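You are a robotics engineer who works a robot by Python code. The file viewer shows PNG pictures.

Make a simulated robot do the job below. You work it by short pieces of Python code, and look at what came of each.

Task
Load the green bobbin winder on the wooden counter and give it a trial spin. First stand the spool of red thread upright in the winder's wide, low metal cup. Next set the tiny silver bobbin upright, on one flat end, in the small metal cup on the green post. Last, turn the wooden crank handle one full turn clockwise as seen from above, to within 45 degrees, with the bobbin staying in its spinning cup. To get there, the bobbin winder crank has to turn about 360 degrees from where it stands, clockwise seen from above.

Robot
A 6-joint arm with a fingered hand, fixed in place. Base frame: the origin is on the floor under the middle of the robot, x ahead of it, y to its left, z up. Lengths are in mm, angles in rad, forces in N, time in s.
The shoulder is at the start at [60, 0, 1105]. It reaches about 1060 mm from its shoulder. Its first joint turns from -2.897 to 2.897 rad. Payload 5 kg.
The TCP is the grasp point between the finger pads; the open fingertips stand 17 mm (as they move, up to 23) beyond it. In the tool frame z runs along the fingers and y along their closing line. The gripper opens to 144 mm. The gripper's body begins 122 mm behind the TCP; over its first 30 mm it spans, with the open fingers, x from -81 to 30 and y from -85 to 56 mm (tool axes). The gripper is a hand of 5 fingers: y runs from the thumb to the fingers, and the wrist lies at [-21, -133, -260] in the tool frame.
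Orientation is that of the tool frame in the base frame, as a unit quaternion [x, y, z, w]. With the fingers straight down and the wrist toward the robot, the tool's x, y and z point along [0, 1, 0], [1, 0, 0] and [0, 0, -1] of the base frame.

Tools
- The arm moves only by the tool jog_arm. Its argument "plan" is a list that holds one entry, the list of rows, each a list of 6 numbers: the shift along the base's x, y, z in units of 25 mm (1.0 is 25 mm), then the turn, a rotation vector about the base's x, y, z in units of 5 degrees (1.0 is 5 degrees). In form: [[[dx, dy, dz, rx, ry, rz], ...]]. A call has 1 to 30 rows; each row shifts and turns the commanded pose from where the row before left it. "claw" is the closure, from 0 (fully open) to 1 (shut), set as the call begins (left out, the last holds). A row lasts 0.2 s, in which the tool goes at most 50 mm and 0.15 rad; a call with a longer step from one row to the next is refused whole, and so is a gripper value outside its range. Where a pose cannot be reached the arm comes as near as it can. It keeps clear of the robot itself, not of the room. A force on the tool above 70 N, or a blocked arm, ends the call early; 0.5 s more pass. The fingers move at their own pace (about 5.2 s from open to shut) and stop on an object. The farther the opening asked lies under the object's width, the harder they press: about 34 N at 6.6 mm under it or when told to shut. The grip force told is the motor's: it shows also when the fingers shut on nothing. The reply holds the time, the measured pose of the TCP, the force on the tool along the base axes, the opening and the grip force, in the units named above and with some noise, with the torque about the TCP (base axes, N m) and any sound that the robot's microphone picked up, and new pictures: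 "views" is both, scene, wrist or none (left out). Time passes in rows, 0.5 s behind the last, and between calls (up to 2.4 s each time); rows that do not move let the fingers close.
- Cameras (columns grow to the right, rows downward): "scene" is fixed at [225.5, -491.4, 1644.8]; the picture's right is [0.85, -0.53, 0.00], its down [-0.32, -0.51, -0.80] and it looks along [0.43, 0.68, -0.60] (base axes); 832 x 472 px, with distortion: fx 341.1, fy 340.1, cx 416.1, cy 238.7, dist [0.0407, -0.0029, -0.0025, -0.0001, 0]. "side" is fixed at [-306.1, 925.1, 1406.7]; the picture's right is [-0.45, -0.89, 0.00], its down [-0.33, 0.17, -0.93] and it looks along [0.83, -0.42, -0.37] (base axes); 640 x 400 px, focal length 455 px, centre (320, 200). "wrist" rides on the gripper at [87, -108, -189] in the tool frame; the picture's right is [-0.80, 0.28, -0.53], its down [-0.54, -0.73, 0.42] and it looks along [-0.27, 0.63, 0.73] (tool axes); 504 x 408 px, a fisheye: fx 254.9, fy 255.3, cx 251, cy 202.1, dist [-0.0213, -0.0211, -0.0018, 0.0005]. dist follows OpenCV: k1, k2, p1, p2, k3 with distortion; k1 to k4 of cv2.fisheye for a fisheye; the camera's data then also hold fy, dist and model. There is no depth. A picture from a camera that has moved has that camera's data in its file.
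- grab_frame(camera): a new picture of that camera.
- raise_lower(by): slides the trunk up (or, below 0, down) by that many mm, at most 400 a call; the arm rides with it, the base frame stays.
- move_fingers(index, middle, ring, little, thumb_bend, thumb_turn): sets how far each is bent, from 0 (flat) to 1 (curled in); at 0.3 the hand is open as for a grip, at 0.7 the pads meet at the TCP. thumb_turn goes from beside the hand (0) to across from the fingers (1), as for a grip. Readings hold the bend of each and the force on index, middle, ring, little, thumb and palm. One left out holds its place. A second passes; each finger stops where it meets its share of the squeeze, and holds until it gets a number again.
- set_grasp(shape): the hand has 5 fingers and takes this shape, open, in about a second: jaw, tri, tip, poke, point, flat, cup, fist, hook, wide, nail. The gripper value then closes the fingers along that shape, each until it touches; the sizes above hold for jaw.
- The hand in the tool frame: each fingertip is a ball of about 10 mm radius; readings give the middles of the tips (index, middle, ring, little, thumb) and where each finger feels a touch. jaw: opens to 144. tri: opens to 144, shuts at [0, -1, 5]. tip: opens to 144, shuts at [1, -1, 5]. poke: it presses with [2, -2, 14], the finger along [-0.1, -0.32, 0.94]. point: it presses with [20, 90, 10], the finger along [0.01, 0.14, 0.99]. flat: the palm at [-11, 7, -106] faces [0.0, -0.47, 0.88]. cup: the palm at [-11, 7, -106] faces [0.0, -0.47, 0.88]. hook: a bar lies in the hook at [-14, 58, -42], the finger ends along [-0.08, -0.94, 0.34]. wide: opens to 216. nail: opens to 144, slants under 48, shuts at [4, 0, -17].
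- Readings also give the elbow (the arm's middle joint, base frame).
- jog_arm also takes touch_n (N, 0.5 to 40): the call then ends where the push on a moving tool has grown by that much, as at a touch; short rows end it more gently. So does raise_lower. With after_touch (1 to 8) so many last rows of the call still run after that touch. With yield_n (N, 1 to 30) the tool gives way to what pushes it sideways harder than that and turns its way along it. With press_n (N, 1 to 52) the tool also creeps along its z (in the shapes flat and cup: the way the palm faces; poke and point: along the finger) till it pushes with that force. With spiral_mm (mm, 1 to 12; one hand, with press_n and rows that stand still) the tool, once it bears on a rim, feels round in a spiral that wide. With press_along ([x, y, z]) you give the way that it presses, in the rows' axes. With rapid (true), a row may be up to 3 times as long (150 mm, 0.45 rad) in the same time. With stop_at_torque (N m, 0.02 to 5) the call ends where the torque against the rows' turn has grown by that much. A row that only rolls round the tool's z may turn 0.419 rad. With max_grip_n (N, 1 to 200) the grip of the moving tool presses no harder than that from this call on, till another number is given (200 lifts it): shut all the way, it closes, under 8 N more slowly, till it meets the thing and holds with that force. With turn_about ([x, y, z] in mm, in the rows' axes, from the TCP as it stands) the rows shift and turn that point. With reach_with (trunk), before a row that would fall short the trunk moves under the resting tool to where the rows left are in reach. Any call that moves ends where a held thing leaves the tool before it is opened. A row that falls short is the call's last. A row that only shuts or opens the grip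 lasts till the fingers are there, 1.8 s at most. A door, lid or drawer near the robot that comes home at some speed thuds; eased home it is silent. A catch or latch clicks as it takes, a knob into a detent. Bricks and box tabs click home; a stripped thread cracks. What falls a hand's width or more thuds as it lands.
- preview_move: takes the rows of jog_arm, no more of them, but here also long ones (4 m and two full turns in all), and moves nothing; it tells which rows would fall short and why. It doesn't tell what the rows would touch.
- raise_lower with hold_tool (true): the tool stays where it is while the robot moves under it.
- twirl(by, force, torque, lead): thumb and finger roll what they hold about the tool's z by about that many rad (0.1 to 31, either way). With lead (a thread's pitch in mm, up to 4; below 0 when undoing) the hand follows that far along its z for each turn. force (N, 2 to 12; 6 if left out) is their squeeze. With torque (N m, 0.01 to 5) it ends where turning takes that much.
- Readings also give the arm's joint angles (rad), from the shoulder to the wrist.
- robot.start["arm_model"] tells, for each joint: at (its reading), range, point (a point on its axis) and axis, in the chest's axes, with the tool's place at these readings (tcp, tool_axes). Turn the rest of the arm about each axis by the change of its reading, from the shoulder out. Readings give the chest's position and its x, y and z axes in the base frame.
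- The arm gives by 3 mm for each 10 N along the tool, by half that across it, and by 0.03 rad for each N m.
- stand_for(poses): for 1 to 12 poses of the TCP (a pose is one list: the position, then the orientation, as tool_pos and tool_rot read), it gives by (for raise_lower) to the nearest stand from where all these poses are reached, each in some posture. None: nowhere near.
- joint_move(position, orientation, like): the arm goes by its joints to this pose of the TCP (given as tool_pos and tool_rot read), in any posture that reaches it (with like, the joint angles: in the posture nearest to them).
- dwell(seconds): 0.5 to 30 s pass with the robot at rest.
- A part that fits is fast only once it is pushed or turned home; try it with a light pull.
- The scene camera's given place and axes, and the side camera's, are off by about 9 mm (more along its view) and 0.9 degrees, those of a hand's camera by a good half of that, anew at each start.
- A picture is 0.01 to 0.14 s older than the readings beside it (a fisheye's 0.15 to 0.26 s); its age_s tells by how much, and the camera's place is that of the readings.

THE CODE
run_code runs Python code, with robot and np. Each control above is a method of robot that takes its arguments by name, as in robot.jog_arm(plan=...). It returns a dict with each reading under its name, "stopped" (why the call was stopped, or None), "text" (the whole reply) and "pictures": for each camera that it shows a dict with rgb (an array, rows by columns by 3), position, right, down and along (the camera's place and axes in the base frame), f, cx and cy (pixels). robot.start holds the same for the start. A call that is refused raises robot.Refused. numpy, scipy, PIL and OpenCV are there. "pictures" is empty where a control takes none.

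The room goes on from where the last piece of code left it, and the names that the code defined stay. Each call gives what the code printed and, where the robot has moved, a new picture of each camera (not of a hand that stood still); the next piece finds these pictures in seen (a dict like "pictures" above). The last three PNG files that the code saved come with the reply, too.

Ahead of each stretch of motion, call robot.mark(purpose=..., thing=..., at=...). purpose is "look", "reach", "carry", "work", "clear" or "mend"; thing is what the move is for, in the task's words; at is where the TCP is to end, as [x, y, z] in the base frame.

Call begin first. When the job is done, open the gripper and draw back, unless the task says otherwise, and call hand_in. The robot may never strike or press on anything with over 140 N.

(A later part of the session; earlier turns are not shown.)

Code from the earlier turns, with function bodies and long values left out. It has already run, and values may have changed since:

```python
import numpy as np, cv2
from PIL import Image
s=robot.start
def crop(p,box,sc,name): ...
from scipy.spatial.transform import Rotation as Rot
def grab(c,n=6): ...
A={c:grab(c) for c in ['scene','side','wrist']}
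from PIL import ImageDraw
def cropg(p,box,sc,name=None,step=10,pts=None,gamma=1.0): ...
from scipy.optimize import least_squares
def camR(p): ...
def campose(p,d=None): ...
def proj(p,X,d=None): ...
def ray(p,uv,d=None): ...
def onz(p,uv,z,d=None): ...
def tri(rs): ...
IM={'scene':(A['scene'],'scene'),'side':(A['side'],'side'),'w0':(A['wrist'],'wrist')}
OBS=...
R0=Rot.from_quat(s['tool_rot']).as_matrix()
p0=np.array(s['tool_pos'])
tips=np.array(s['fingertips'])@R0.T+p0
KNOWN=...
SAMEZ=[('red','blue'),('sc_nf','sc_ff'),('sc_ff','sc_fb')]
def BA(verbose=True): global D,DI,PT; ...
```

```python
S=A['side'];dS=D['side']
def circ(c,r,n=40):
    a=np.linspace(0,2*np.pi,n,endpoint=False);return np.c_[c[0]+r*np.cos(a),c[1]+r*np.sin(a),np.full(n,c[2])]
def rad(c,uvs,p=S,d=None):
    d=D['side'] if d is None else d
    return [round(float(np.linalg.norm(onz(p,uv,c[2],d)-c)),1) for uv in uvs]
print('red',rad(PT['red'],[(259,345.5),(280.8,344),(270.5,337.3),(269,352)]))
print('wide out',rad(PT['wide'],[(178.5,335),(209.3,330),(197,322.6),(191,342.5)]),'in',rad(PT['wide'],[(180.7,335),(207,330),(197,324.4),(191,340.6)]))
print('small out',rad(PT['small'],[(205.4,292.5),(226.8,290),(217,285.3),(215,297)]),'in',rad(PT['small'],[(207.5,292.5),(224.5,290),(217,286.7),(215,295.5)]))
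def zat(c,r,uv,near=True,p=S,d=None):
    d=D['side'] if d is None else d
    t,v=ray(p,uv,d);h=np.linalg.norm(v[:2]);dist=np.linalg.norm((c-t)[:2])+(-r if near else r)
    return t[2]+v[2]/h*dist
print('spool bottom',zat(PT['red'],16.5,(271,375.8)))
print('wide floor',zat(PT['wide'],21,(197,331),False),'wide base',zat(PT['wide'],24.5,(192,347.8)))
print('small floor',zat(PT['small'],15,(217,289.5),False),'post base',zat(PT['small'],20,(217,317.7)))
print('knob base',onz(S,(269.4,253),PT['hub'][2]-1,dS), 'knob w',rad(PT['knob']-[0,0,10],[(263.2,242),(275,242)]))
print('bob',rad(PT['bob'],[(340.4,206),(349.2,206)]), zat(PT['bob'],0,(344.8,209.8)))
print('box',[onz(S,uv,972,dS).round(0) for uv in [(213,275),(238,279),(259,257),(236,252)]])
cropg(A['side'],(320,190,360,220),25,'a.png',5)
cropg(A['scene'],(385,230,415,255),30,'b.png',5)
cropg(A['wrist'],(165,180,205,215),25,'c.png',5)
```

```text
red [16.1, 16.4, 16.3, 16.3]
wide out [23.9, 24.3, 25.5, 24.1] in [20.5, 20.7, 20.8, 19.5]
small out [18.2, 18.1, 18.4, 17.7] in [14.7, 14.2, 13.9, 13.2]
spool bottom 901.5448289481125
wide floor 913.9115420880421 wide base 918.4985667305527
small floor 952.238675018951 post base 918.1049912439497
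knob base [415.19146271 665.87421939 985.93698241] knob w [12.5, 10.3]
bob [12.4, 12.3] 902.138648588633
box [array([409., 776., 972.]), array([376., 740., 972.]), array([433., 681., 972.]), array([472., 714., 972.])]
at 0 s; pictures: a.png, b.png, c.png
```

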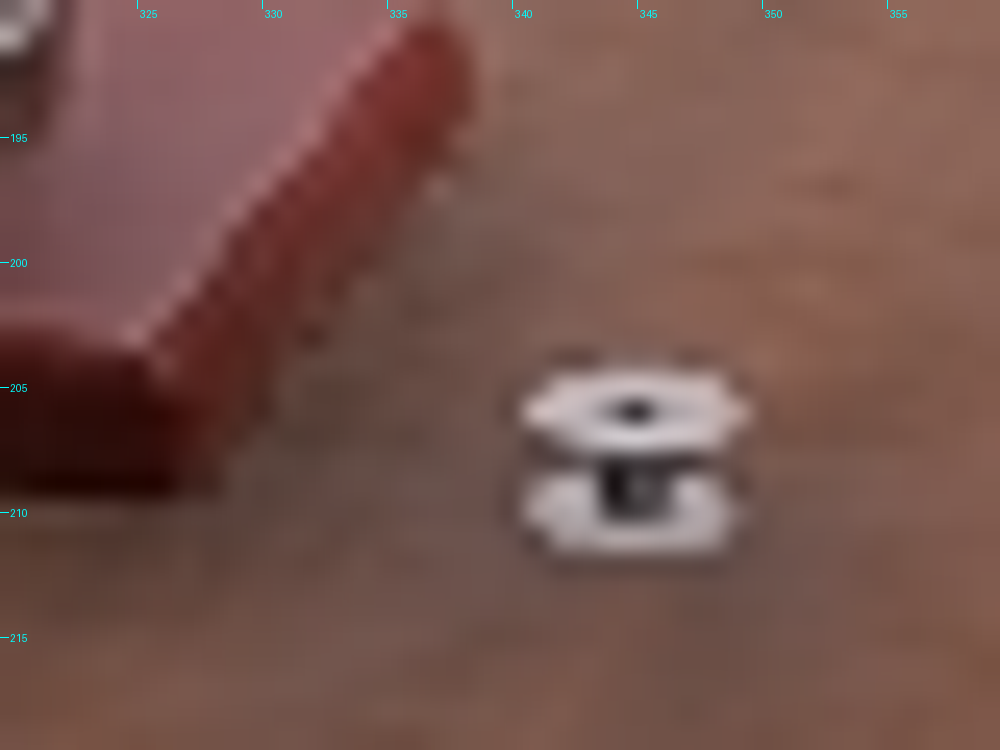

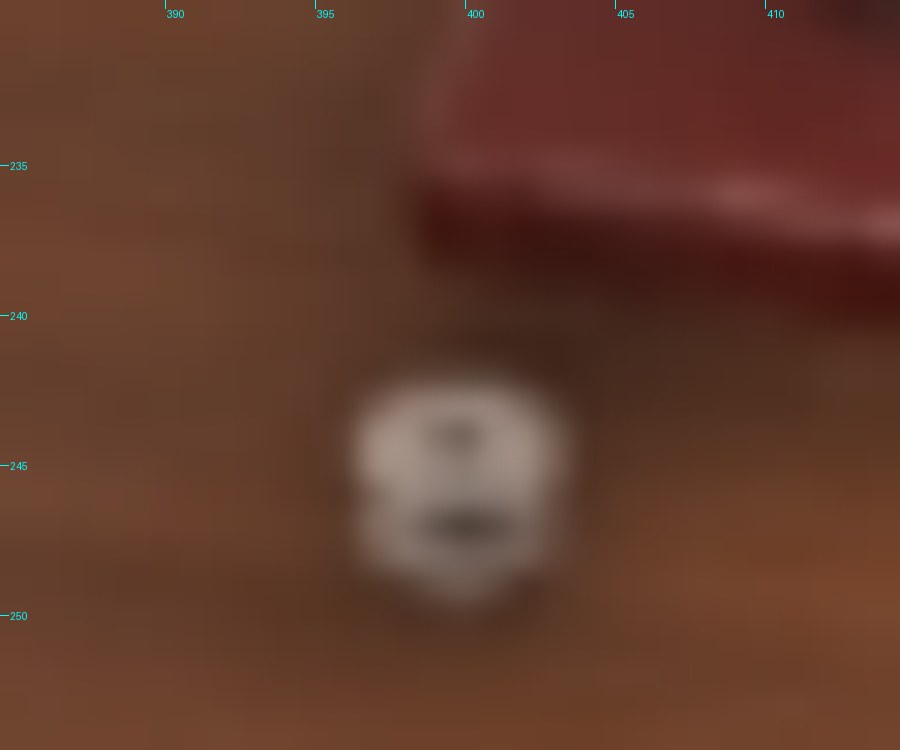

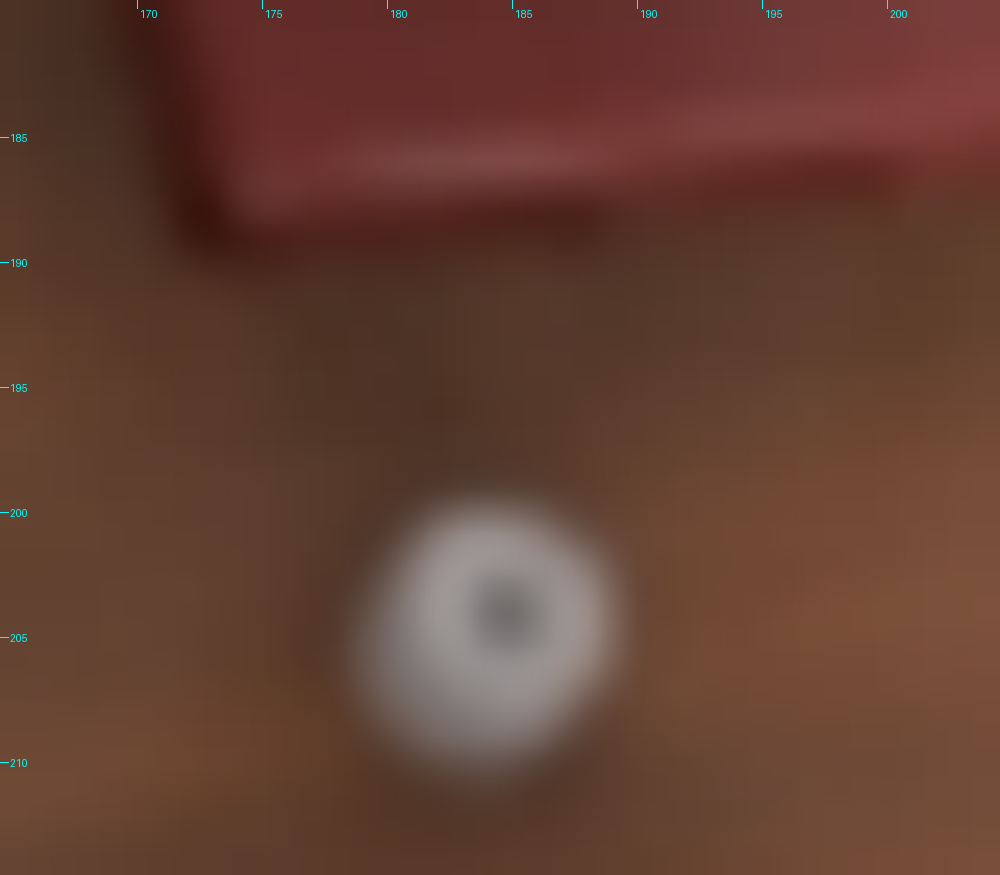

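```python
def Ryaw(psi):
    a=np.radians(psi);y=np.array([np.cos(a),np.sin(a),0]);z=np.array([0,0,-1.]);return np.c_[np.cross(y,z),y,z]
def Q(R): return Rot.from_matrix(R).as_quat().tolist()
last=dict(s)
def cur(): return np.array(last['tool_pos'],float),Rot.from_quat(last['tool_rot']).as_matrix()
def rows_from(ps,Rs):
    return [list(map(float,np.r_[(ps[i+1]-ps[i])/25,np.degrees(Rot.from_matrix(Rs[i+1]@Rs[i].T).as_rotvec())/5])) for i in range(len(ps)-1)]
def path(p1,R1=None,via=(),vmax=38,wmax=0.12,start=None,nmin=3):
    p0,R0=cur() if start is None else start
    R1=R0 if R1 is None else R1
    C=np.array([p0,*via,p1],float)
    u=np.linspace(0,1,400)[:,None];B=[c+0*u for c in C]
    while len(B)>1: B=[B[i]*(1-u)+B[i+1]*u for i in range(len(B)-1)]
    B=B[0];L=np.r_[0,np.cumsum(np.linalg.norm(np.diff(B,axis=0),axis=1))]
    rv=Rot.from_matrix(R1@R0.T).as_rotvec()
    for n in range(nmin,31):
        k=np.arange(n)+.5;ramp=min(3.5,n/2);w=np.minimum(1,np.minimum(k,n-k)/ramp+0.1);w/=w.sum()
        if w.max()*L[-1]<=vmax and w.max()*np.linalg.norm(rv)<=wmax: break
    f=np.r_[0,np.cumsum(w)]
    ps=np.c_[[np.interp(f*L[-1],L,B[:,j]) for j in range(3)]].T
    Rs=[Rot.from_rotvec(rv*x).as_matrix()@R0 for x in f]
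    return rows_from(ps,Rs)
def show(r):
    global last
    last=r
    for k in ['stopped','t','tool_pos','tool_rot','contact_force','torque','gripper_width','finger_force','finger forces','fingertips']:
        pass
    print(r['text'])
def jog(rows,**k):
    r=robot.jog_arm(plan=[rows],**k);show(r);return r
poses=[[220,742,944]+Q(Ryaw(70)),[323,834,955]+Q(Ryaw(70)),[323,834,1060]+Q(Ryaw(70)),[694,341,916]+Q(Ryaw(10)),[376,780,968]+Q(Ryaw(45)),[490,745,1020]+Q(Ryaw(45)),[412,667,1020]+Q(Ryaw(45))]
print(robot.stand_for(poses=poses)['text'])
rows=path([220,742,1030],Ryaw(70),via=[[260,680,1230]]);print(len(rows))
print(robot.preview_move(plan=[rows+[[0,0,-3.5,0,0,0],[103/25,92/25,.5,0,0,0]]])['text'])
```

```text
by: None
19
every row is in reach
fingertips at the last pose, as now bent (base frame): [[341.0, 913.0, 951.0], [365.0, 906.0, 950.0], [387.0, 899.0, 956.0], [407.0, 888.0, 982.0], [293.0, 756.0, 953.0]]
at 0 s; pictures: scene, wrist, side
```

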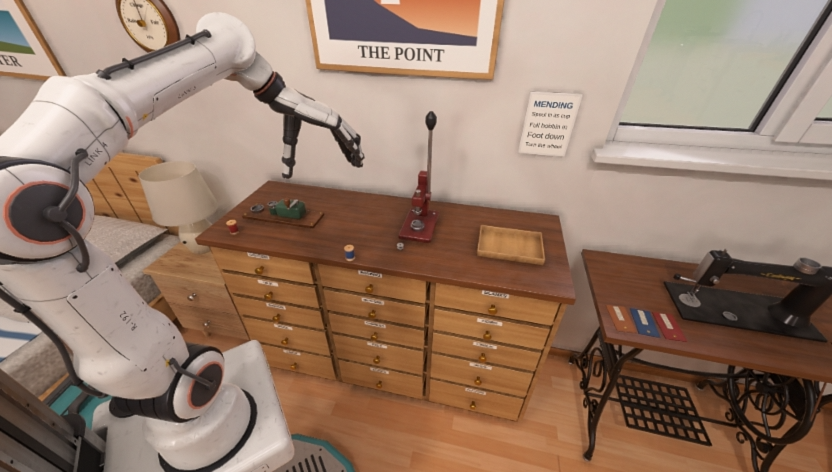

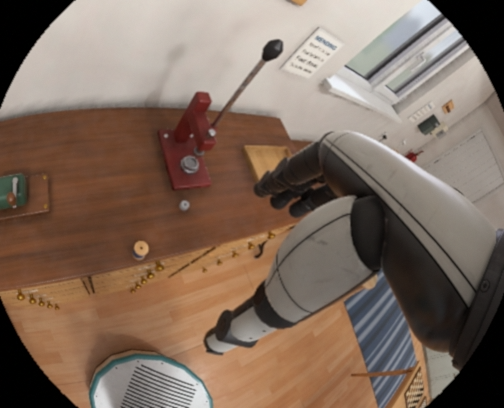

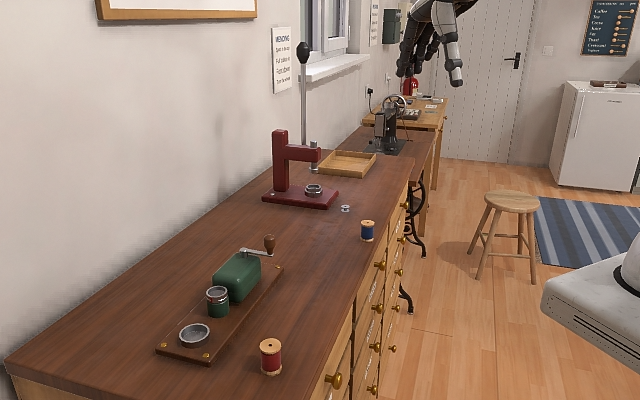

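```python
for nm,p in [('spool',[220,742,944]),('wide',[323,834,955]),('wideup',[323,834,1060]),('bob',[694,341,916]),('small',[376,780,968]),('crankfar',[490,745,1020]),('cranknear',[412,667,1020])]:
    print(nm,[(psi,robot.stand_for(poses=[p+Q(Ryaw(psi))])['text']) for psi in (-20,0,20,45,60,70,90)])
```

```text
spool [(-20, 'by: None'), (0, 'by: 0.0'), (20, 'by: 0.0'), (45, 'by: 0.0'), (60, 'by: 0.0'), (70, 'by: 0.0'), (90, 'by: 0.0')]
wide [(-20, 'by: None'), (0, 'by: None'), (20, 'by: None'), (45, 'by: None'), (60, 'by: None'), (70, 'by: None'), (90, 'by: None')]
wideup [(-20, 'by: None'), (0, 'by: None'), (20, 'by: None'), (45, 'by: None'), (60, 'by: None'), (70, 'by: None'), (90, 'by: None')]
bob [(-20, 'by: 0.0'), (0, 'by: 0.0'), (20, 'by: 0.0'), (45, 'by: 0.0'), (60, 'by: 0.0'), (70, 'by: 0.0'), (90, 'by: 0.0')]
small [(-20, 'by: None'), (0, 'by: None'), (20, 'by: None'), (45, 'by: 0.0'), (60, 'by: 0.0'), (70, 'by: 0.0'), (90, 'by: None')]
crankfar [(-20, 'by: None'), (0, 'by: None'), (20, 'by: None'), (45, 'by: None'), (60, 'by: None'), (70, 'by: None'), (90, 'by: None')]
cranknear [(-20, 'by: None'), (0, 'by: 0.0'), (20, 'by: 0.0'), (45, 'by: 0.0'), (60, 'by: 0.0'), (70, 'by: 0.0'), (90, 'by: 0.0')]
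at 0 s; pictures: scene, wrist, side
```

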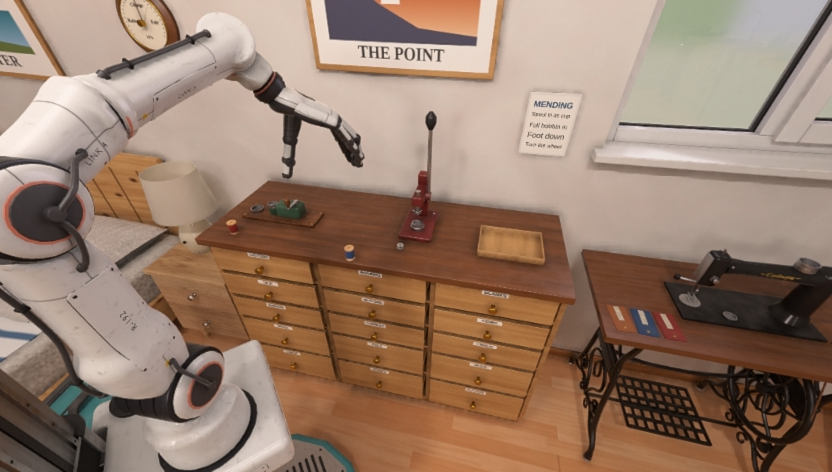

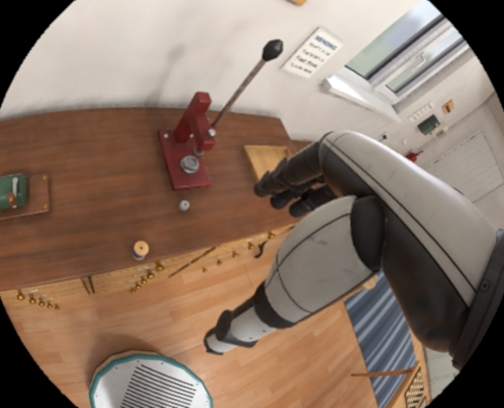

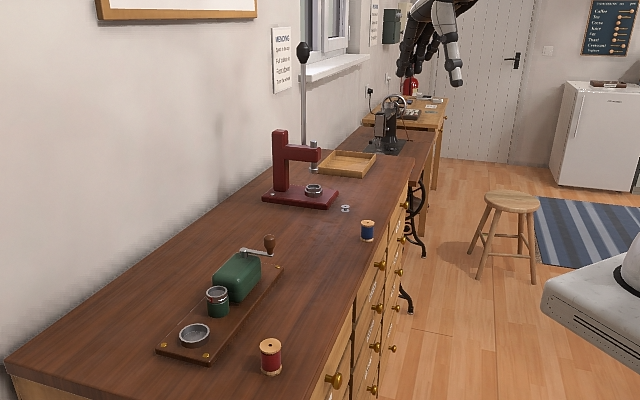

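```python
AM=s['arm_model'];q0=np.array(AM['at']);RG=np.array(AM['range'])
def FK(q,chest=None,all_=False):
    R=np.eye(3);t=np.zeros(3);pts=[]
    for i in range(7):
        a=np.array(AM['axis'][i]);p=np.array(AM['point'][i]);pts.append(R@p+t)
        if np.linalg.norm(a)<.5: continue
        Ri=Rot.from_rotvec(a/np.linalg.norm(a)*(q[i]-q0[i])).as_matrix()
        t=t+R@(p-Ri@p);R=R@Ri
    ch=np.array(last['chest position'] if chest is None else chest)
    o=(R@np.array(AM['tcp'])+t+ch,R@np.array(AM['tool_axes']).T)
    return o+(np.array(pts)+ch,) if all_ else o
idx=[0,1,3,4,5,6]
def IK(p,R,qi=None,chest=None):
    qi=np.array(last['joint angles'] if qi is None else qi,float)
    def f(x):
        q=qi.copy();q[idx]=x;pp,RR=FK(q,chest);return np.r_[pp-p,300*Rot.from_matrix(RR@R.T).as_rotvec()]
    o=least_squares(f,np.clip(qi[idx],RG[idx,0]+1e-4,RG[idx,1]-1e-4),bounds=(RG[idx,0],RG[idx,1]));q=qi.copy();q[idx]=o.x
    return q,np.linalg.norm(o.fun)
def follow(rows,start=None,q=None,chest=None,pr=True):
    p,R=cur() if start is None else start;q=np.array(last['joint angles']) if q is None else q
    for r in rows:
        p=p+25*np.array(r[:3]);R=Rot.from_rotvec(np.radians(5*np.array(r[3:]))).as_matrix()@R
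        q,e=IK(p,R,q,chest)
        if pr: print(p.round(0),q.round(2),round(e,1))
    return (p,R),q
st,q=follow(rows)
for nm,p in [('spool',[220,742,944]),('wide',[323,834,955]),('wideup',[323,834,1020]),('small',[376,780,968]),('crankfar',[490,745,1020]),('crankfar2',[478,755,1020]),('cranknear',[412,667,1020])]:
    for psi in (30,45,60,70,80):
        qq,e=IK(np.array(p),Ryaw(psi),q);print(nm,psi,qq.round(2),round(e,1))
```

```text
[ 448.  302. 1288.] [-0.83 -0.18  0.    1.63 -0.91  1.48  0.43] 0.0
[ 440.  320. 1285.] [-0.87 -0.17  0.    1.63 -0.91  1.47  0.43] 0.0
[ 427.  346. 1280.] [-0.92 -0.15  0.    1.62 -0.9   1.45  0.44] 0.0
[ 411.  378. 1274.] [-0.98 -0.12  0.    1.61 -0.88  1.43  0.44] 0.0
[ 394.  410. 1266.] [-1.03 -0.09  0.    1.6  -0.86  1.39  0.44] 0.0
[ 378.  442. 1258.] [-1.08 -0.06  0.    1.58 -0.84  1.36  0.44] 0.0
[ 362.  474. 1249.] [-1.13 -0.02  0.    1.56 -0.82  1.32  0.44] 0.0
[ 346.  505. 1238.] [-1.17  0.03  0.    1.54 -0.79  1.28  0.43] 0.0
[ 331.  536. 1226.] [-1.21  0.08  0.    1.51 -0.77  1.23  0.41] 0.0
[ 315.  566. 1212.] [-1.24  0.13  0.    1.49 -0.73  1.18  0.39] 0.0
[ 300.  596. 1197.] [-1.27  0.18  0.    1.46 -0.7   1.13  0.37] 0.0
[ 285.  624. 1179.] [-1.29  0.24  0.    1.43 -0.66  1.08  0.34] 0.0
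[ 271.  651. 1159.] [-1.31  0.3   0.    1.4  -0.61  1.02  0.31] 0.0
[ 257.  677. 1136.] [-1.33  0.36  0.    1.37 -0.56  0.96  0.26] 0.0
[ 245.  700. 1110.] [-1.34  0.42  0.    1.35 -0.51  0.9   0.22] 0.0
[ 234.  719. 1082.] [-1.35  0.48  0.    1.33 -0.45  0.83  0.16] 0.0
[ 226.  732. 1056.] [-1.35  0.52  0.    1.33 -0.39  0.77  0.1 ] 0.0
[ 222.  739. 1038.] [-1.35  0.55  0.    1.33 -0.34  0.73  0.06] 0.0
[ 220.  742. 1030.] [-1.35  0.57  0.    1.33 -0.32  0.71  0.04] 0.0
spool 30 [-1.49  0.75  0.    1.25 -0.97  1.02  1.08] 0.0
spool 45 [-1.44  0.68  0.    1.36 -0.84  0.78  0.88] 0.0
spool 60 [-1.39  0.65  0.    1.41 -0.58  0.58  0.52] 0.0
spool 70 [-1.35  0.65  0.    1.42 -0.32  0.51  0.14] 0.0
spool 80 [-1.32  0.65  0.    1.41 -0.02  0.51 -0.3 ] 0.0
wide 30 [-1.36  1.32  0.    0.21 -0.9   1.41  0.52] 3.5
wide 45 [-1.32  1.12  0.    0.57 -0.69  1.07  0.41] 0.0
wide 60 [-1.28  1.06  0.    0.67 -0.44  0.91  0.08] 0.0
wide 70 [-1.24  1.07  0.    0.66 -0.25  0.89 -0.2 ] 0.0
wide 80 [-1.21  1.11  0.    0.59 -0.1   0.95 -0.5 ] 0.0
wideup 30 [-1.36  1.24  0.    0.21 -0.92  1.47  0.46] 12.1
wideup 45 [-1.32  1.19  0.    0.28 -0.72  1.32  0.23] 0.0
wideup 60 [-1.28  1.07  0.    0.5  -0.47  1.11 -0.02] 0.0
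wideup 70 [-1.24  1.08  0.    0.49 -0.31  1.09 -0.27] 0.0
wideup 80 [-1.21  1.15  0.    0.35 -0.19  1.18 -0.54] 0.0
small 30 [-1.28  0.98  0.    0.78 -0.83  1.11  0.67] 0.0
small 45 [-1.23  0.91  0.    0.91 -0.62  0.89  0.42] 0.0
small 60 [-1.18  0.89  0.    0.94 -0.33  0.78  0.01] 0.0
small 70 [-1.15  0.91  0.    0.92 -0.13  0.78 -0.32] 0.0
small 80 [-1.12  0.94  0.    0.86  0.03  0.85 -0.64] 0.0
crankfar 30 [-1.11  1.04  0.    0.56 -0.73  1.2   0.38] 0.0
crankfar 45 [-1.07  0.97  0.    0.68 -0.49  1.02  0.09] 0.0
crankfar 60 [-1.02  0.98  0.    0.67 -0.24  0.99 -0.3 ] 0.0
crankfar 70 [-0.99  1.02  0.    0.59 -0.11  1.06 -0.58] 0.0
crankfar 80 [-0.96  1.14  0.    0.38 -0.04  1.23 -0.85] 0.0
crankfar2 30 [-1.13  1.07  0.    0.5  -0.75  1.24  0.38] 0.0
crankfar2 45 [-1.09  0.99  0.    0.65 -0.51  1.05  0.11] 0.0
crankfar2 60 [-1.04  0.99  0.    0.64 -0.26  1.01 -0.28] 0.0
crankfar2 70 [-1.01  1.04  0.    0.56 -0.13  1.07 -0.56] 0.0
crankfar2 80 [-0.98  1.16  0.    0.34 -0.06  1.25 -0.83] 0.0
cranknear 30 [-1.17  0.6   0.    1.3  -0.78  0.9   0.71] 0.0
cranknear 45 [-1.12  0.56  0.    1.36 -0.53  0.73  0.36] 0.0
cranknear 60 [-1.06  0.56  0.    1.36 -0.19  0.67 -0.15] 0.0
cranknear 70 [-1.02  0.58  0.    1.33  0.03  0.7  -0.52] 0.0
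cranknear 80 [-0.99  0.61  0.    1.28  0.18  0.79 -0.85] 0.0
at 0 s; pictures: none, as the robot has not moved
```

```python
Rs_=Ryaw(65)
g=PT['red']+3.5*Rs_[:,0];g[2]=944
robot.mark(purpose='reach',thing='spool of red thread',at=g.tolist())
rows=path([g[0],g[1],1005],Rs_,via=[[245,700,1220]],vmax=42)
r=jog(rows,claw=0.5)
B={c:grab(c,4) for c in ['scene','side','wrist']}
allp=np.array(list(PT.values()))
cropg(B['wrist'],(60,40,400,360),3,'a.png',20,proj(B['wrist'],allp,D['wrist']))
```

```text
t: 4.8
tool_pos: [214.4, 741.9, 1006.3]
tool_rot: [0.217, 0.976, 0.0, -0.001]
contact_force: [0.1, -0.1, 0.4]
torque: [-0.04, 0.0, -0.01]
gripper_width: 71.6
finger_force: 0.1
shape: jaw
bend: [0.5, 0.5, 0.5, 0.5, 0.5, 1.0]
finger forces: [0.0, 0.0, 0.0, 0.2, 0.1, 0.1]
fingertips: [[8.2, 45.9, 5.1], [-15.5, 45.7, 5.0], [-38.2, 47.8, -0.3], [-61.2, 49.5, -16.8], [0.4, -47.4, 3.9]]
joint angles: [-1.379, 0.572, 0.0, 1.37, -0.442, 0.675, 0.253]
elbow: [100.2, 221.0, 1379.5]
joints allow a turn about the tool's z of: [1.222, -1.396]
trunk travel left (down, up): [-514.0, 76.0]
chest position: [-1.0, 3.2, 1105.3]
chest axes: [[1.0, 0.0, 0.0], [0.0, 1.0, -0.0023], [0.0, 0.0023, 1.0]]
at 5 s; pictures: scene, wrist, side, a.png
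```

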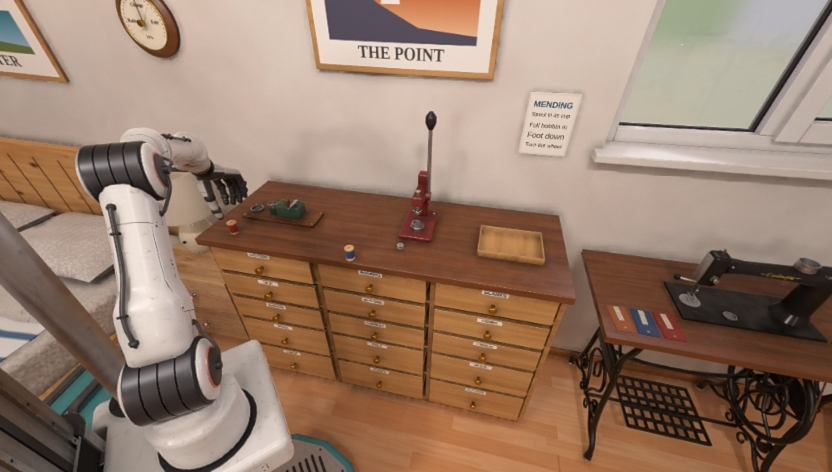

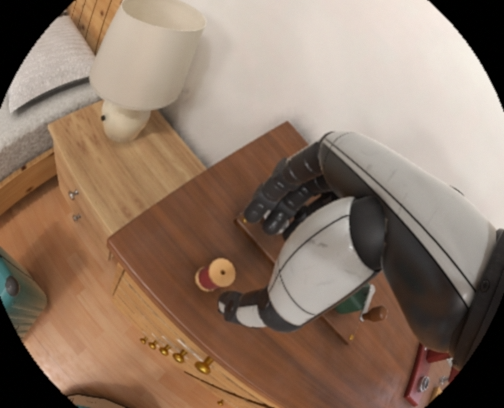

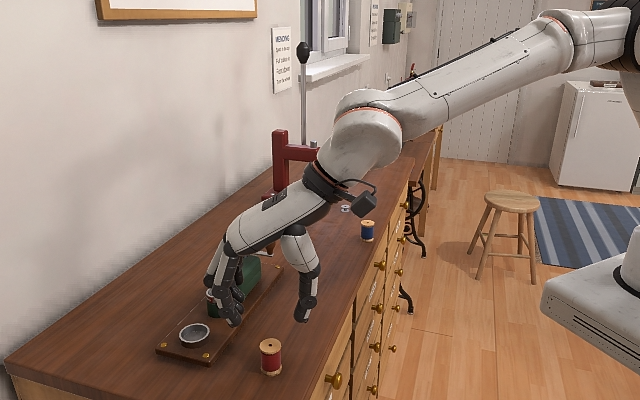

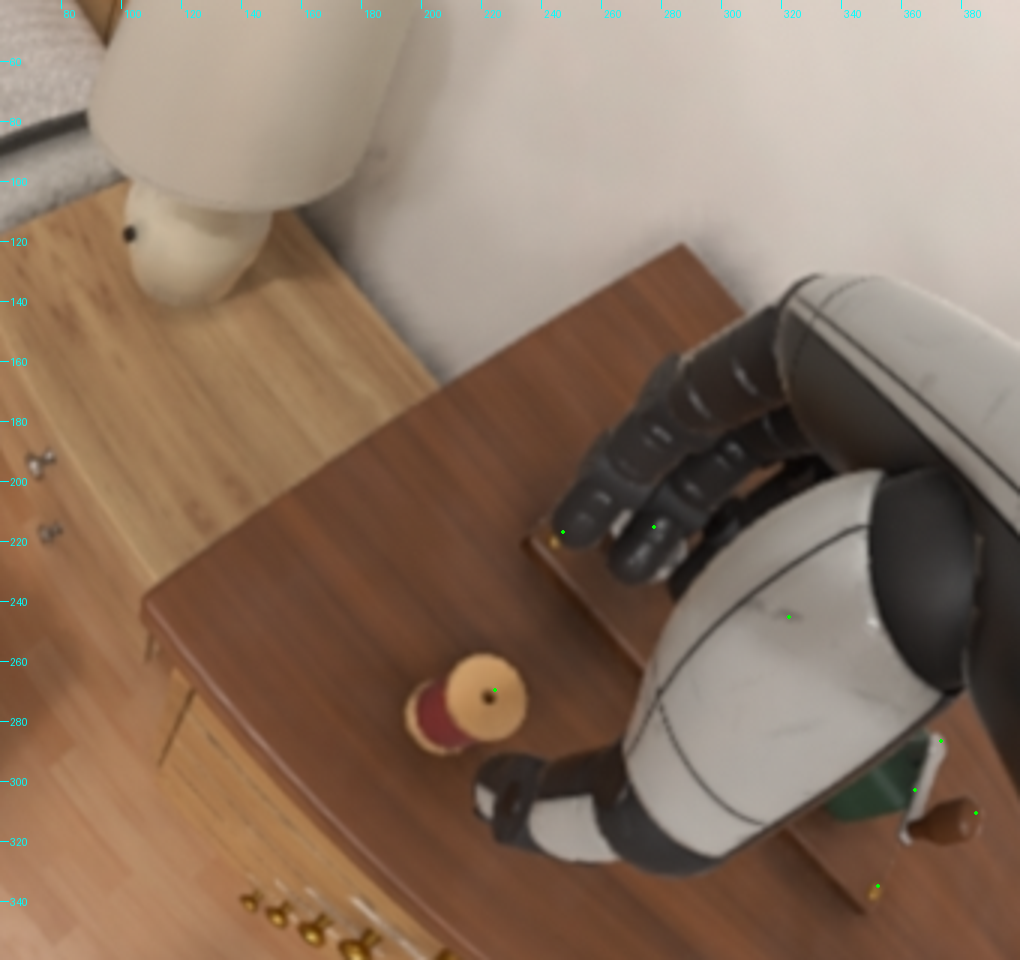

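```python
p1,R1=cur();tips1=np.array(last['fingertips'])@R1.T+p1
print(B['wrist']['position'],p1+R1@np.array([87,-108,-189]), A['wrist']['position'],p0+R0@np.array([87,-108,-189]))
print([robot.grab_frame(camera='wrist')['pictures']['wrist']['position'].tolist() for i in range(3)])
cropg(B['wrist'],(185,200,285,300),10,'a.png',5,proj(B['wrist'],tips1,D['wrist']))
cropg(B['wrist'],(330,270,440,400),8,'b.png',10,proj(B['wrist'],allp,D['wrist']))
cropg(B['side'],(195,250,325,340),9,'c.png',10,proj(B['side'],tips1,D['side']))
```

```text
[  90.1  680.9 1194.8] [  90.20309223  680.85668953 1195.51639027] [ 342.9  381.2 1478.7] [ 344.4         382.13430429 1477.85313394]
[[90.1, 680.9, 1194.8], [90.1, 680.9, 1194.8], [90.1, 680.9, 1194.8]]
at 5 s; pictures: a.png, b.png, c.png
```

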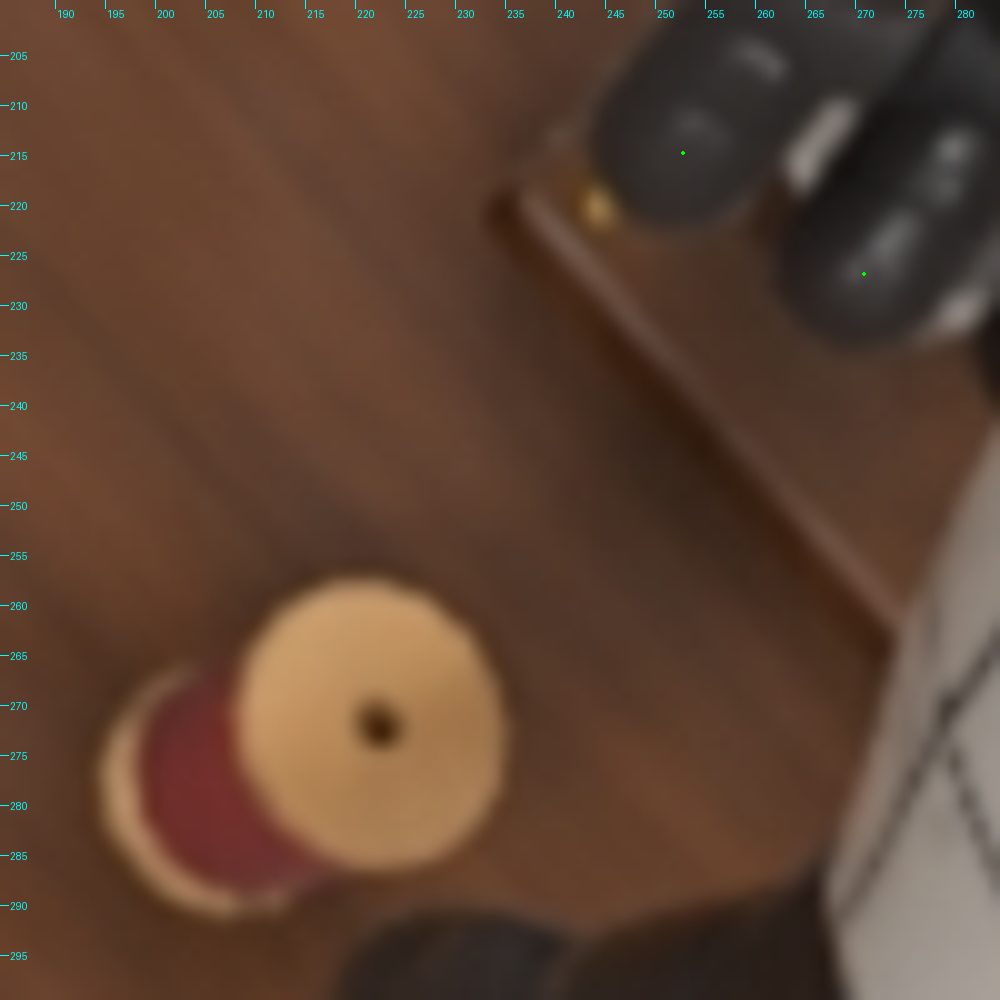

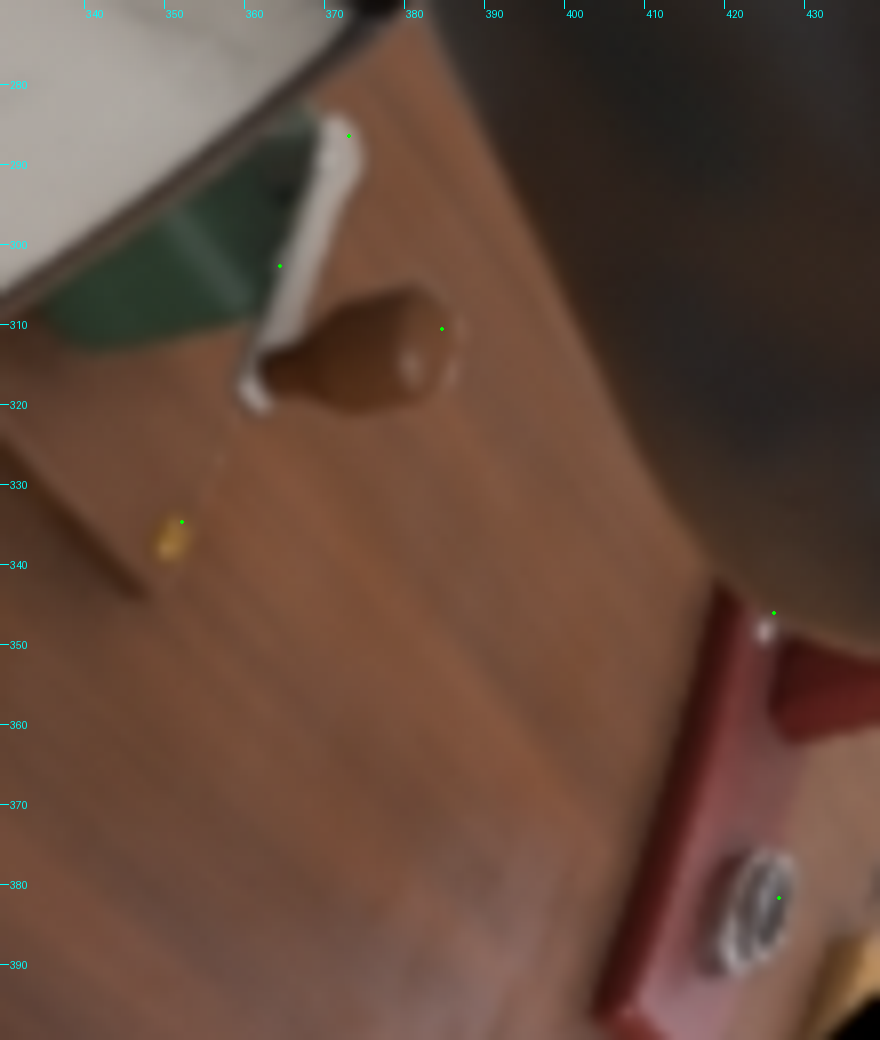

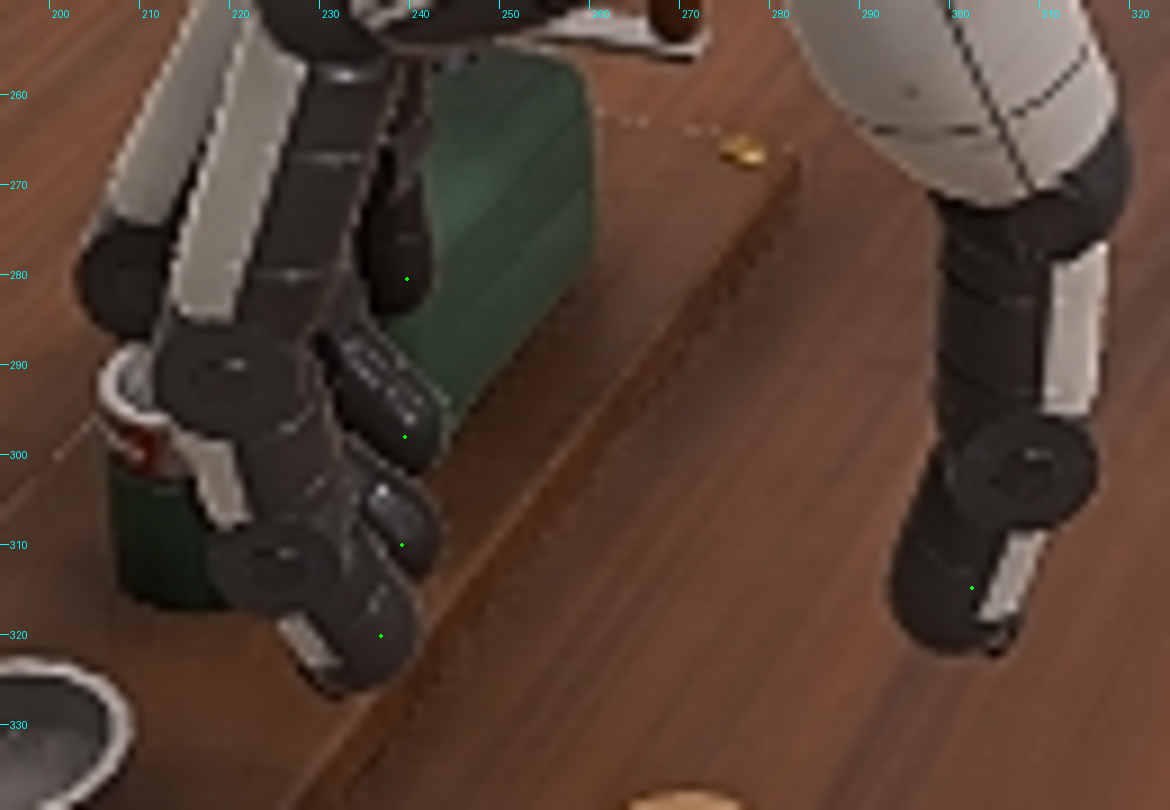

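```python
PAIRS=[(dict(s),A['wrist']),(dict(last),B['wrist'])]
def mount():
    Rm=Rot.from_matrix([Rot.from_quat(r['tool_rot']).as_matrix().T@camR(w) for r,w in PAIRS]).mean().as_matrix()
    ts=[(camR(w)@Rm.T).T@(np.array(w['position'])-r['tool_pos']) for r,w in PAIRS]+[[87,-108,-189]]*4
    return Rm,np.mean(ts,0)
def tcp_from(w):
    Rm,tm=mount();R=camR(w)@Rm.T;return np.array(w['position'])-R@tm,R
print(mount(),tcp_from(A['wrist']),tcp_from(B['wrist']))
pa,Ra=tcp_from(A['wrist']);tips=np.array([[9,82,5],[-16,82,5.7],[-39,82.5,0],[-61,80,-26.5],[0,-82.5,2.7]])@Ra.T+pa
pb,Rb=tcp_from(B['wrist']);tips1=np.array(last['fingertips'])@Rb.T+pb
IM['w1']=(B['wrist'],'wrist')
KNOWN=[('side',tips[0],(399.6,72.3),.7),('side',tips[1],(408.6,72.3),.7),('side',tips[2],(417.3,69.3),.7),('side',tips[3],(426.5,56.7),1),('side',tips[4],(455,81),.8),
('scene',tips[4],(287.5,174),.8),('scene',tips[0],(350.3,158.7),1),('scene',tips[1],(354.5,162.3),1),('scene',tips[2],(358,163.5),1),
('w0',tips[0],(260.5,189.5),1.2),('w0',tips[1],(277.5,201),1.2),('w0',tips[2],(296,209.5),1.2),
('side',tips1[0],(234.8,319.7),.8),('side',tips1[1],(237.7,308.7),.8),('side',tips1[2],(238,297),.8),('side',tips1[3],(238.2,280.2),.8),('side',tips1[4],(300.3,315),.8),
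('w1',tips1[0],(251.7,214.3),1),('w1',tips1[1],(270.3,226),1)]
OBS['red']['w1']=(222.3,272.0);OBS['sc_nf']['w1']=(244.5,219.3);OBS['hub']['w1']=(371.8,288.7);OBS['knob']['w1']=(383.3,312.5);OBS['sc_ff']['w1']=(351,336.7);OBS['pcup']['w1']=(425,383.5);OBS['pscrew']['w1']=(425,348.2)
OBS['knob']['side']=(268.9,236.6);OBS['knob']['w0']=(9.8,197.2)
BA()
```

```text
(array([[-0.79722635, -0.54148222, -0.26688414],
       [ 0.28338916, -0.72604237,  0.62654055],
       [-0.53302976,  0.42386257,  0.7322703 ]]), array([  86.86283431, -108.25088251, -189.02130777])) (array([ 451.08134401,  294.22005748, 1289.6927336 ]), array([[-5.36334533e-04,  9.99999668e-01, -6.14163855e-04],
       [ 9.99999427e-01,  5.35765294e-04, -9.26641701e-04],
       [-9.26312345e-04, -6.14660493e-04, -9.99999382e-01]])) (array([ 214.68686666,  742.11433262, 1005.79370783]), array([[-9.05562725e-01,  4.24212388e-01,  3.04532775e-05],
       [ 4.24212387e-01,  9.05562708e-01,  1.83368672e-04],
       [ 5.02099097e-05,  1.78970492e-04, -9.99999983e-01]]))
scene [ 2.6 -3.8 -9.2] [ 0.14  0.43 -0.34]
side [ 2.7 -0.5  3.5] [-0.71  0.28 -0.14]
wrist [0.9 0.1 2.2] [-0.12  0.21 -0.11]
red [218.7 739.4 945. ] [1.  0.6 1.1] {'side': [0.0, -0.2], 'scene': [0.0, -0.2], 'w1': [-0.1, -0.0]}
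wide [321.8 831.6 925.8] [2.  1.  1.7] {'side': [-0.1, -0.2], 'scene': [-0.2, 0.5]}
small [375.5 778.3 956.8] [1.9 1.  1.5] {'side': [-0.0, -0.1], 'scene': [-0.1, 0.2]}
hub [450.7 703.8 985.2] [1.5 0.8 1.2] {'side': [-0.2, -0.2], 'scene': [0.2, 0.2], 'w0': [-0.1, 0.2], 'w1': [-0.0, 0.0]}
knob [ 410.5  664.  1021. ] [1.4 0.7 1.1] {'side': [0.3, 0.1], 'scene': [-0.3, 0.0], 'w0': [-0.1, -0.8], 'w1': [-0.2, 0.1]}
sc_nf [273.5 824.9 915.2] [1.3 0.9 1.3] {'side': [0.4, 0.3], 'scene': [0.0, 0.0], 'w1': [0.4, -0.4]}
sc_ff [472.7 627.5 915.2] [1.5 0.9 1.3] {'side': [-0.1, 0.0], 'scene': [0.2, -0.6], 'w0': [0.1, 0.0], 'w1': [-0.3, 0.1]}
sc_fb [527.  681.5 915.2] [1.7 1.7 1.4] {'scene': [0.0, -0.1], 'w0': [-0.0, 0.0]}
blue [519.6 377.7 945.1] [1.4 1.1 1.1] {'side': [-0.4, 0.1], 'scene': [0.1, 0.2], 'w0': [0.1, 0.3]}
bob [693.9 338.7 913.5] [2.1 1.4 1.9] {'side': [-0.2, -0.3], 'scene': [0.1, 0.2], 'w0': [-0.1, 0.2]}
ram [ 797.2  385.6 1076.2] [2.3 1.3 1.6] {'side': [-0.1, -0.2], 'scene': [0.1, 0.1], 'w0': [-0.1, 0.1]}
pcup [795.5 385.9 942. ] [2.4 1.5 2. ] {'side': [0.2, 0.9], 'scene': [-0.1, -0.4], 'w0': [0.3, -0.0], 'w1': [0.3, -0.1]}
pscrew [844.4 493.3 922.9] [3.3 1.6 2.2] {'side': [0.2, 0.0], 'w0': [0.1, 0.0], 'w1': [-0.0, -0.3]}
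lever [ 844.9  391.4 1309.6] [2.4 1.2 1.3] {'side': [0.1, -0.0], 'scene': [0.1, 0.1], 'w0': [-0.1, -0.1]}
[('side', [-0.1, 0.3]), ('side', [0.1, 0.0]), ('side', [-0.1, -0.2]), ('side', [0.3, -0.3]), ('side', [0.1, -0.3]), ('scene', [-0.3, -0.6]), ('scene', [0.1, -0.1]), ('scene', [-0.1, 0.0]), ('scene', [0.2, -0.0]), ('w0', [0.1, -0.8]), ('w0', [0.1, 0.3]), ('w0', [-0.1, 0.3]), ('side', [0.1, -0.1]), ('side', [-0.4, 0.8]), ('side', [-0.3, 0.5]), ('side', [-0.2, -0.3]), ('side', [0.1, -0.4]), ('w1', [0.3, 0.3]), ('w1', [-0.2, 0.7])]
at 5 s; pictures: none, as the robot has not moved
```

```python
def here():
    w=robot.grab_frame(camera='wrist')['pictures']['wrist'];PAIRS.append((dict(last),w));return tcp_from(w)
g=PT['red']+3.0*Rs_[:,0]+0.5*Rs_[:,1];g[2]=937
robot.mark(purpose='reach',thing='spool of red thread',at=g.tolist())
r=jog(path(g,Rs_,start=tcp_from(B['wrist']),vmax=18),claw=0.66)
r=jog([[0]*6]*5,claw=1.0,max_grip_n=10)
C={c:grab(c,4) for c in ['side','wrist']}
print(here())
cropg(C['side'],(215,290,335,390),9,'a.png',10,proj(S,PT['red'],D['side']))
cropg(C['wrist'],(185,190,305,310),8,'b.png',10,proj(C['wrist'],PT['red'],D['wrist']))
```

```text
t: 6.3
tool_pos: [216.4, 741.9, 936.7]
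tool_rot: [0.217, 0.976, 0.0, -0.001]
contact_force: [-0.2, -0.3, 0.1]
torque: [0.02, -0.01, 0.01]
gripper_width: 48.0
finger_force: 0.1
shape: jaw
bend: [0.57, 0.57, 0.56, 0.56, 0.57, 1.0]
finger forces: [0.0, 0.0, 0.1, 0.0, 0.1, 0.0]
fingertips: [[8.3, 33.5, 5.9], [-15.2, 34.1, 5.8], [-38.1, 34.3, 0.0], [-60.6, 38.0, -16.8], [-0.6, -35.9, 4.2]]
joint angles: [-1.377, 0.641, 0.0, 1.44, -0.471, 0.52, 0.374]
elbow: [106.5, 237.1, 1364.6]
joints allow a turn about the tool's z of: [1.396, 0.0]
trunk travel left (down, up): [-514.0, 76.0]
chest position: [-1.0, 3.3, 1105.3]
chest axes: [[1.0, 0.0, 0.0], [0.0, 1.0, -0.0025], [0.0, 0.0025, 1.0]]
t: 8.5
tool_pos: [216.3, 741.9, 936.7]
tool_rot: [0.217, 0.976, 0.0, -0.001]
contact_force: [-0.1, -0.2, 0.8]
mean force: [0.15, -0.1, -0.01]
torque: [-0.02, 0.02, 0.0]
gripper_width: 24.3
finger_force: 10.0
shape: jaw
bend: [0.64, 0.63, 0.66, 0.67, 0.64, 1.0]
finger forces: [4.0, 3.9, 0.0, 0.0, 7.5, 0.0]
fingertips: [[8.9, 21.6, 5.0], [-16.0, 22.9, 5.4], [-39.1, 18.3, 0.0], [-59.3, 19.6, -17.2], [1.1, -21.9, 3.8]]
touch: [[4.0, 14.8, 5.1], [-12.7, 14.3, 5.7], -, -, [-1.8, -14.1, 4.6]]
joint angles: [-1.377, 0.641, 0.0, 1.44, -0.471, 0.52, 0.374]
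elbow: [106.5, 237.1, 1364.6]
joints allow a turn about the tool's z of: [1.396, 0.0]
trunk travel left (down, up): [-514.0, 76.0]
chest position: [-1.0, 3.3, 1105.3]
chest axes: [[1.0, 0.0, 0.0], [0.0, 1.0, -0.0024], [0.0, 0.0024, 1.0]]
(array([216.12980196, 741.80163325, 938.0961181 ]), array([[-9.05664003e-01,  4.23993494e-01, -1.49348506e-03],
       [ 4.23993343e-01,  9.05665202e-01,  4.31981111e-04],
       [ 1.53575463e-03, -2.41997979e-04, -9.99998791e-01]]))
at 9 s; pictures: scene, wrist, side, a.png, b.png
```

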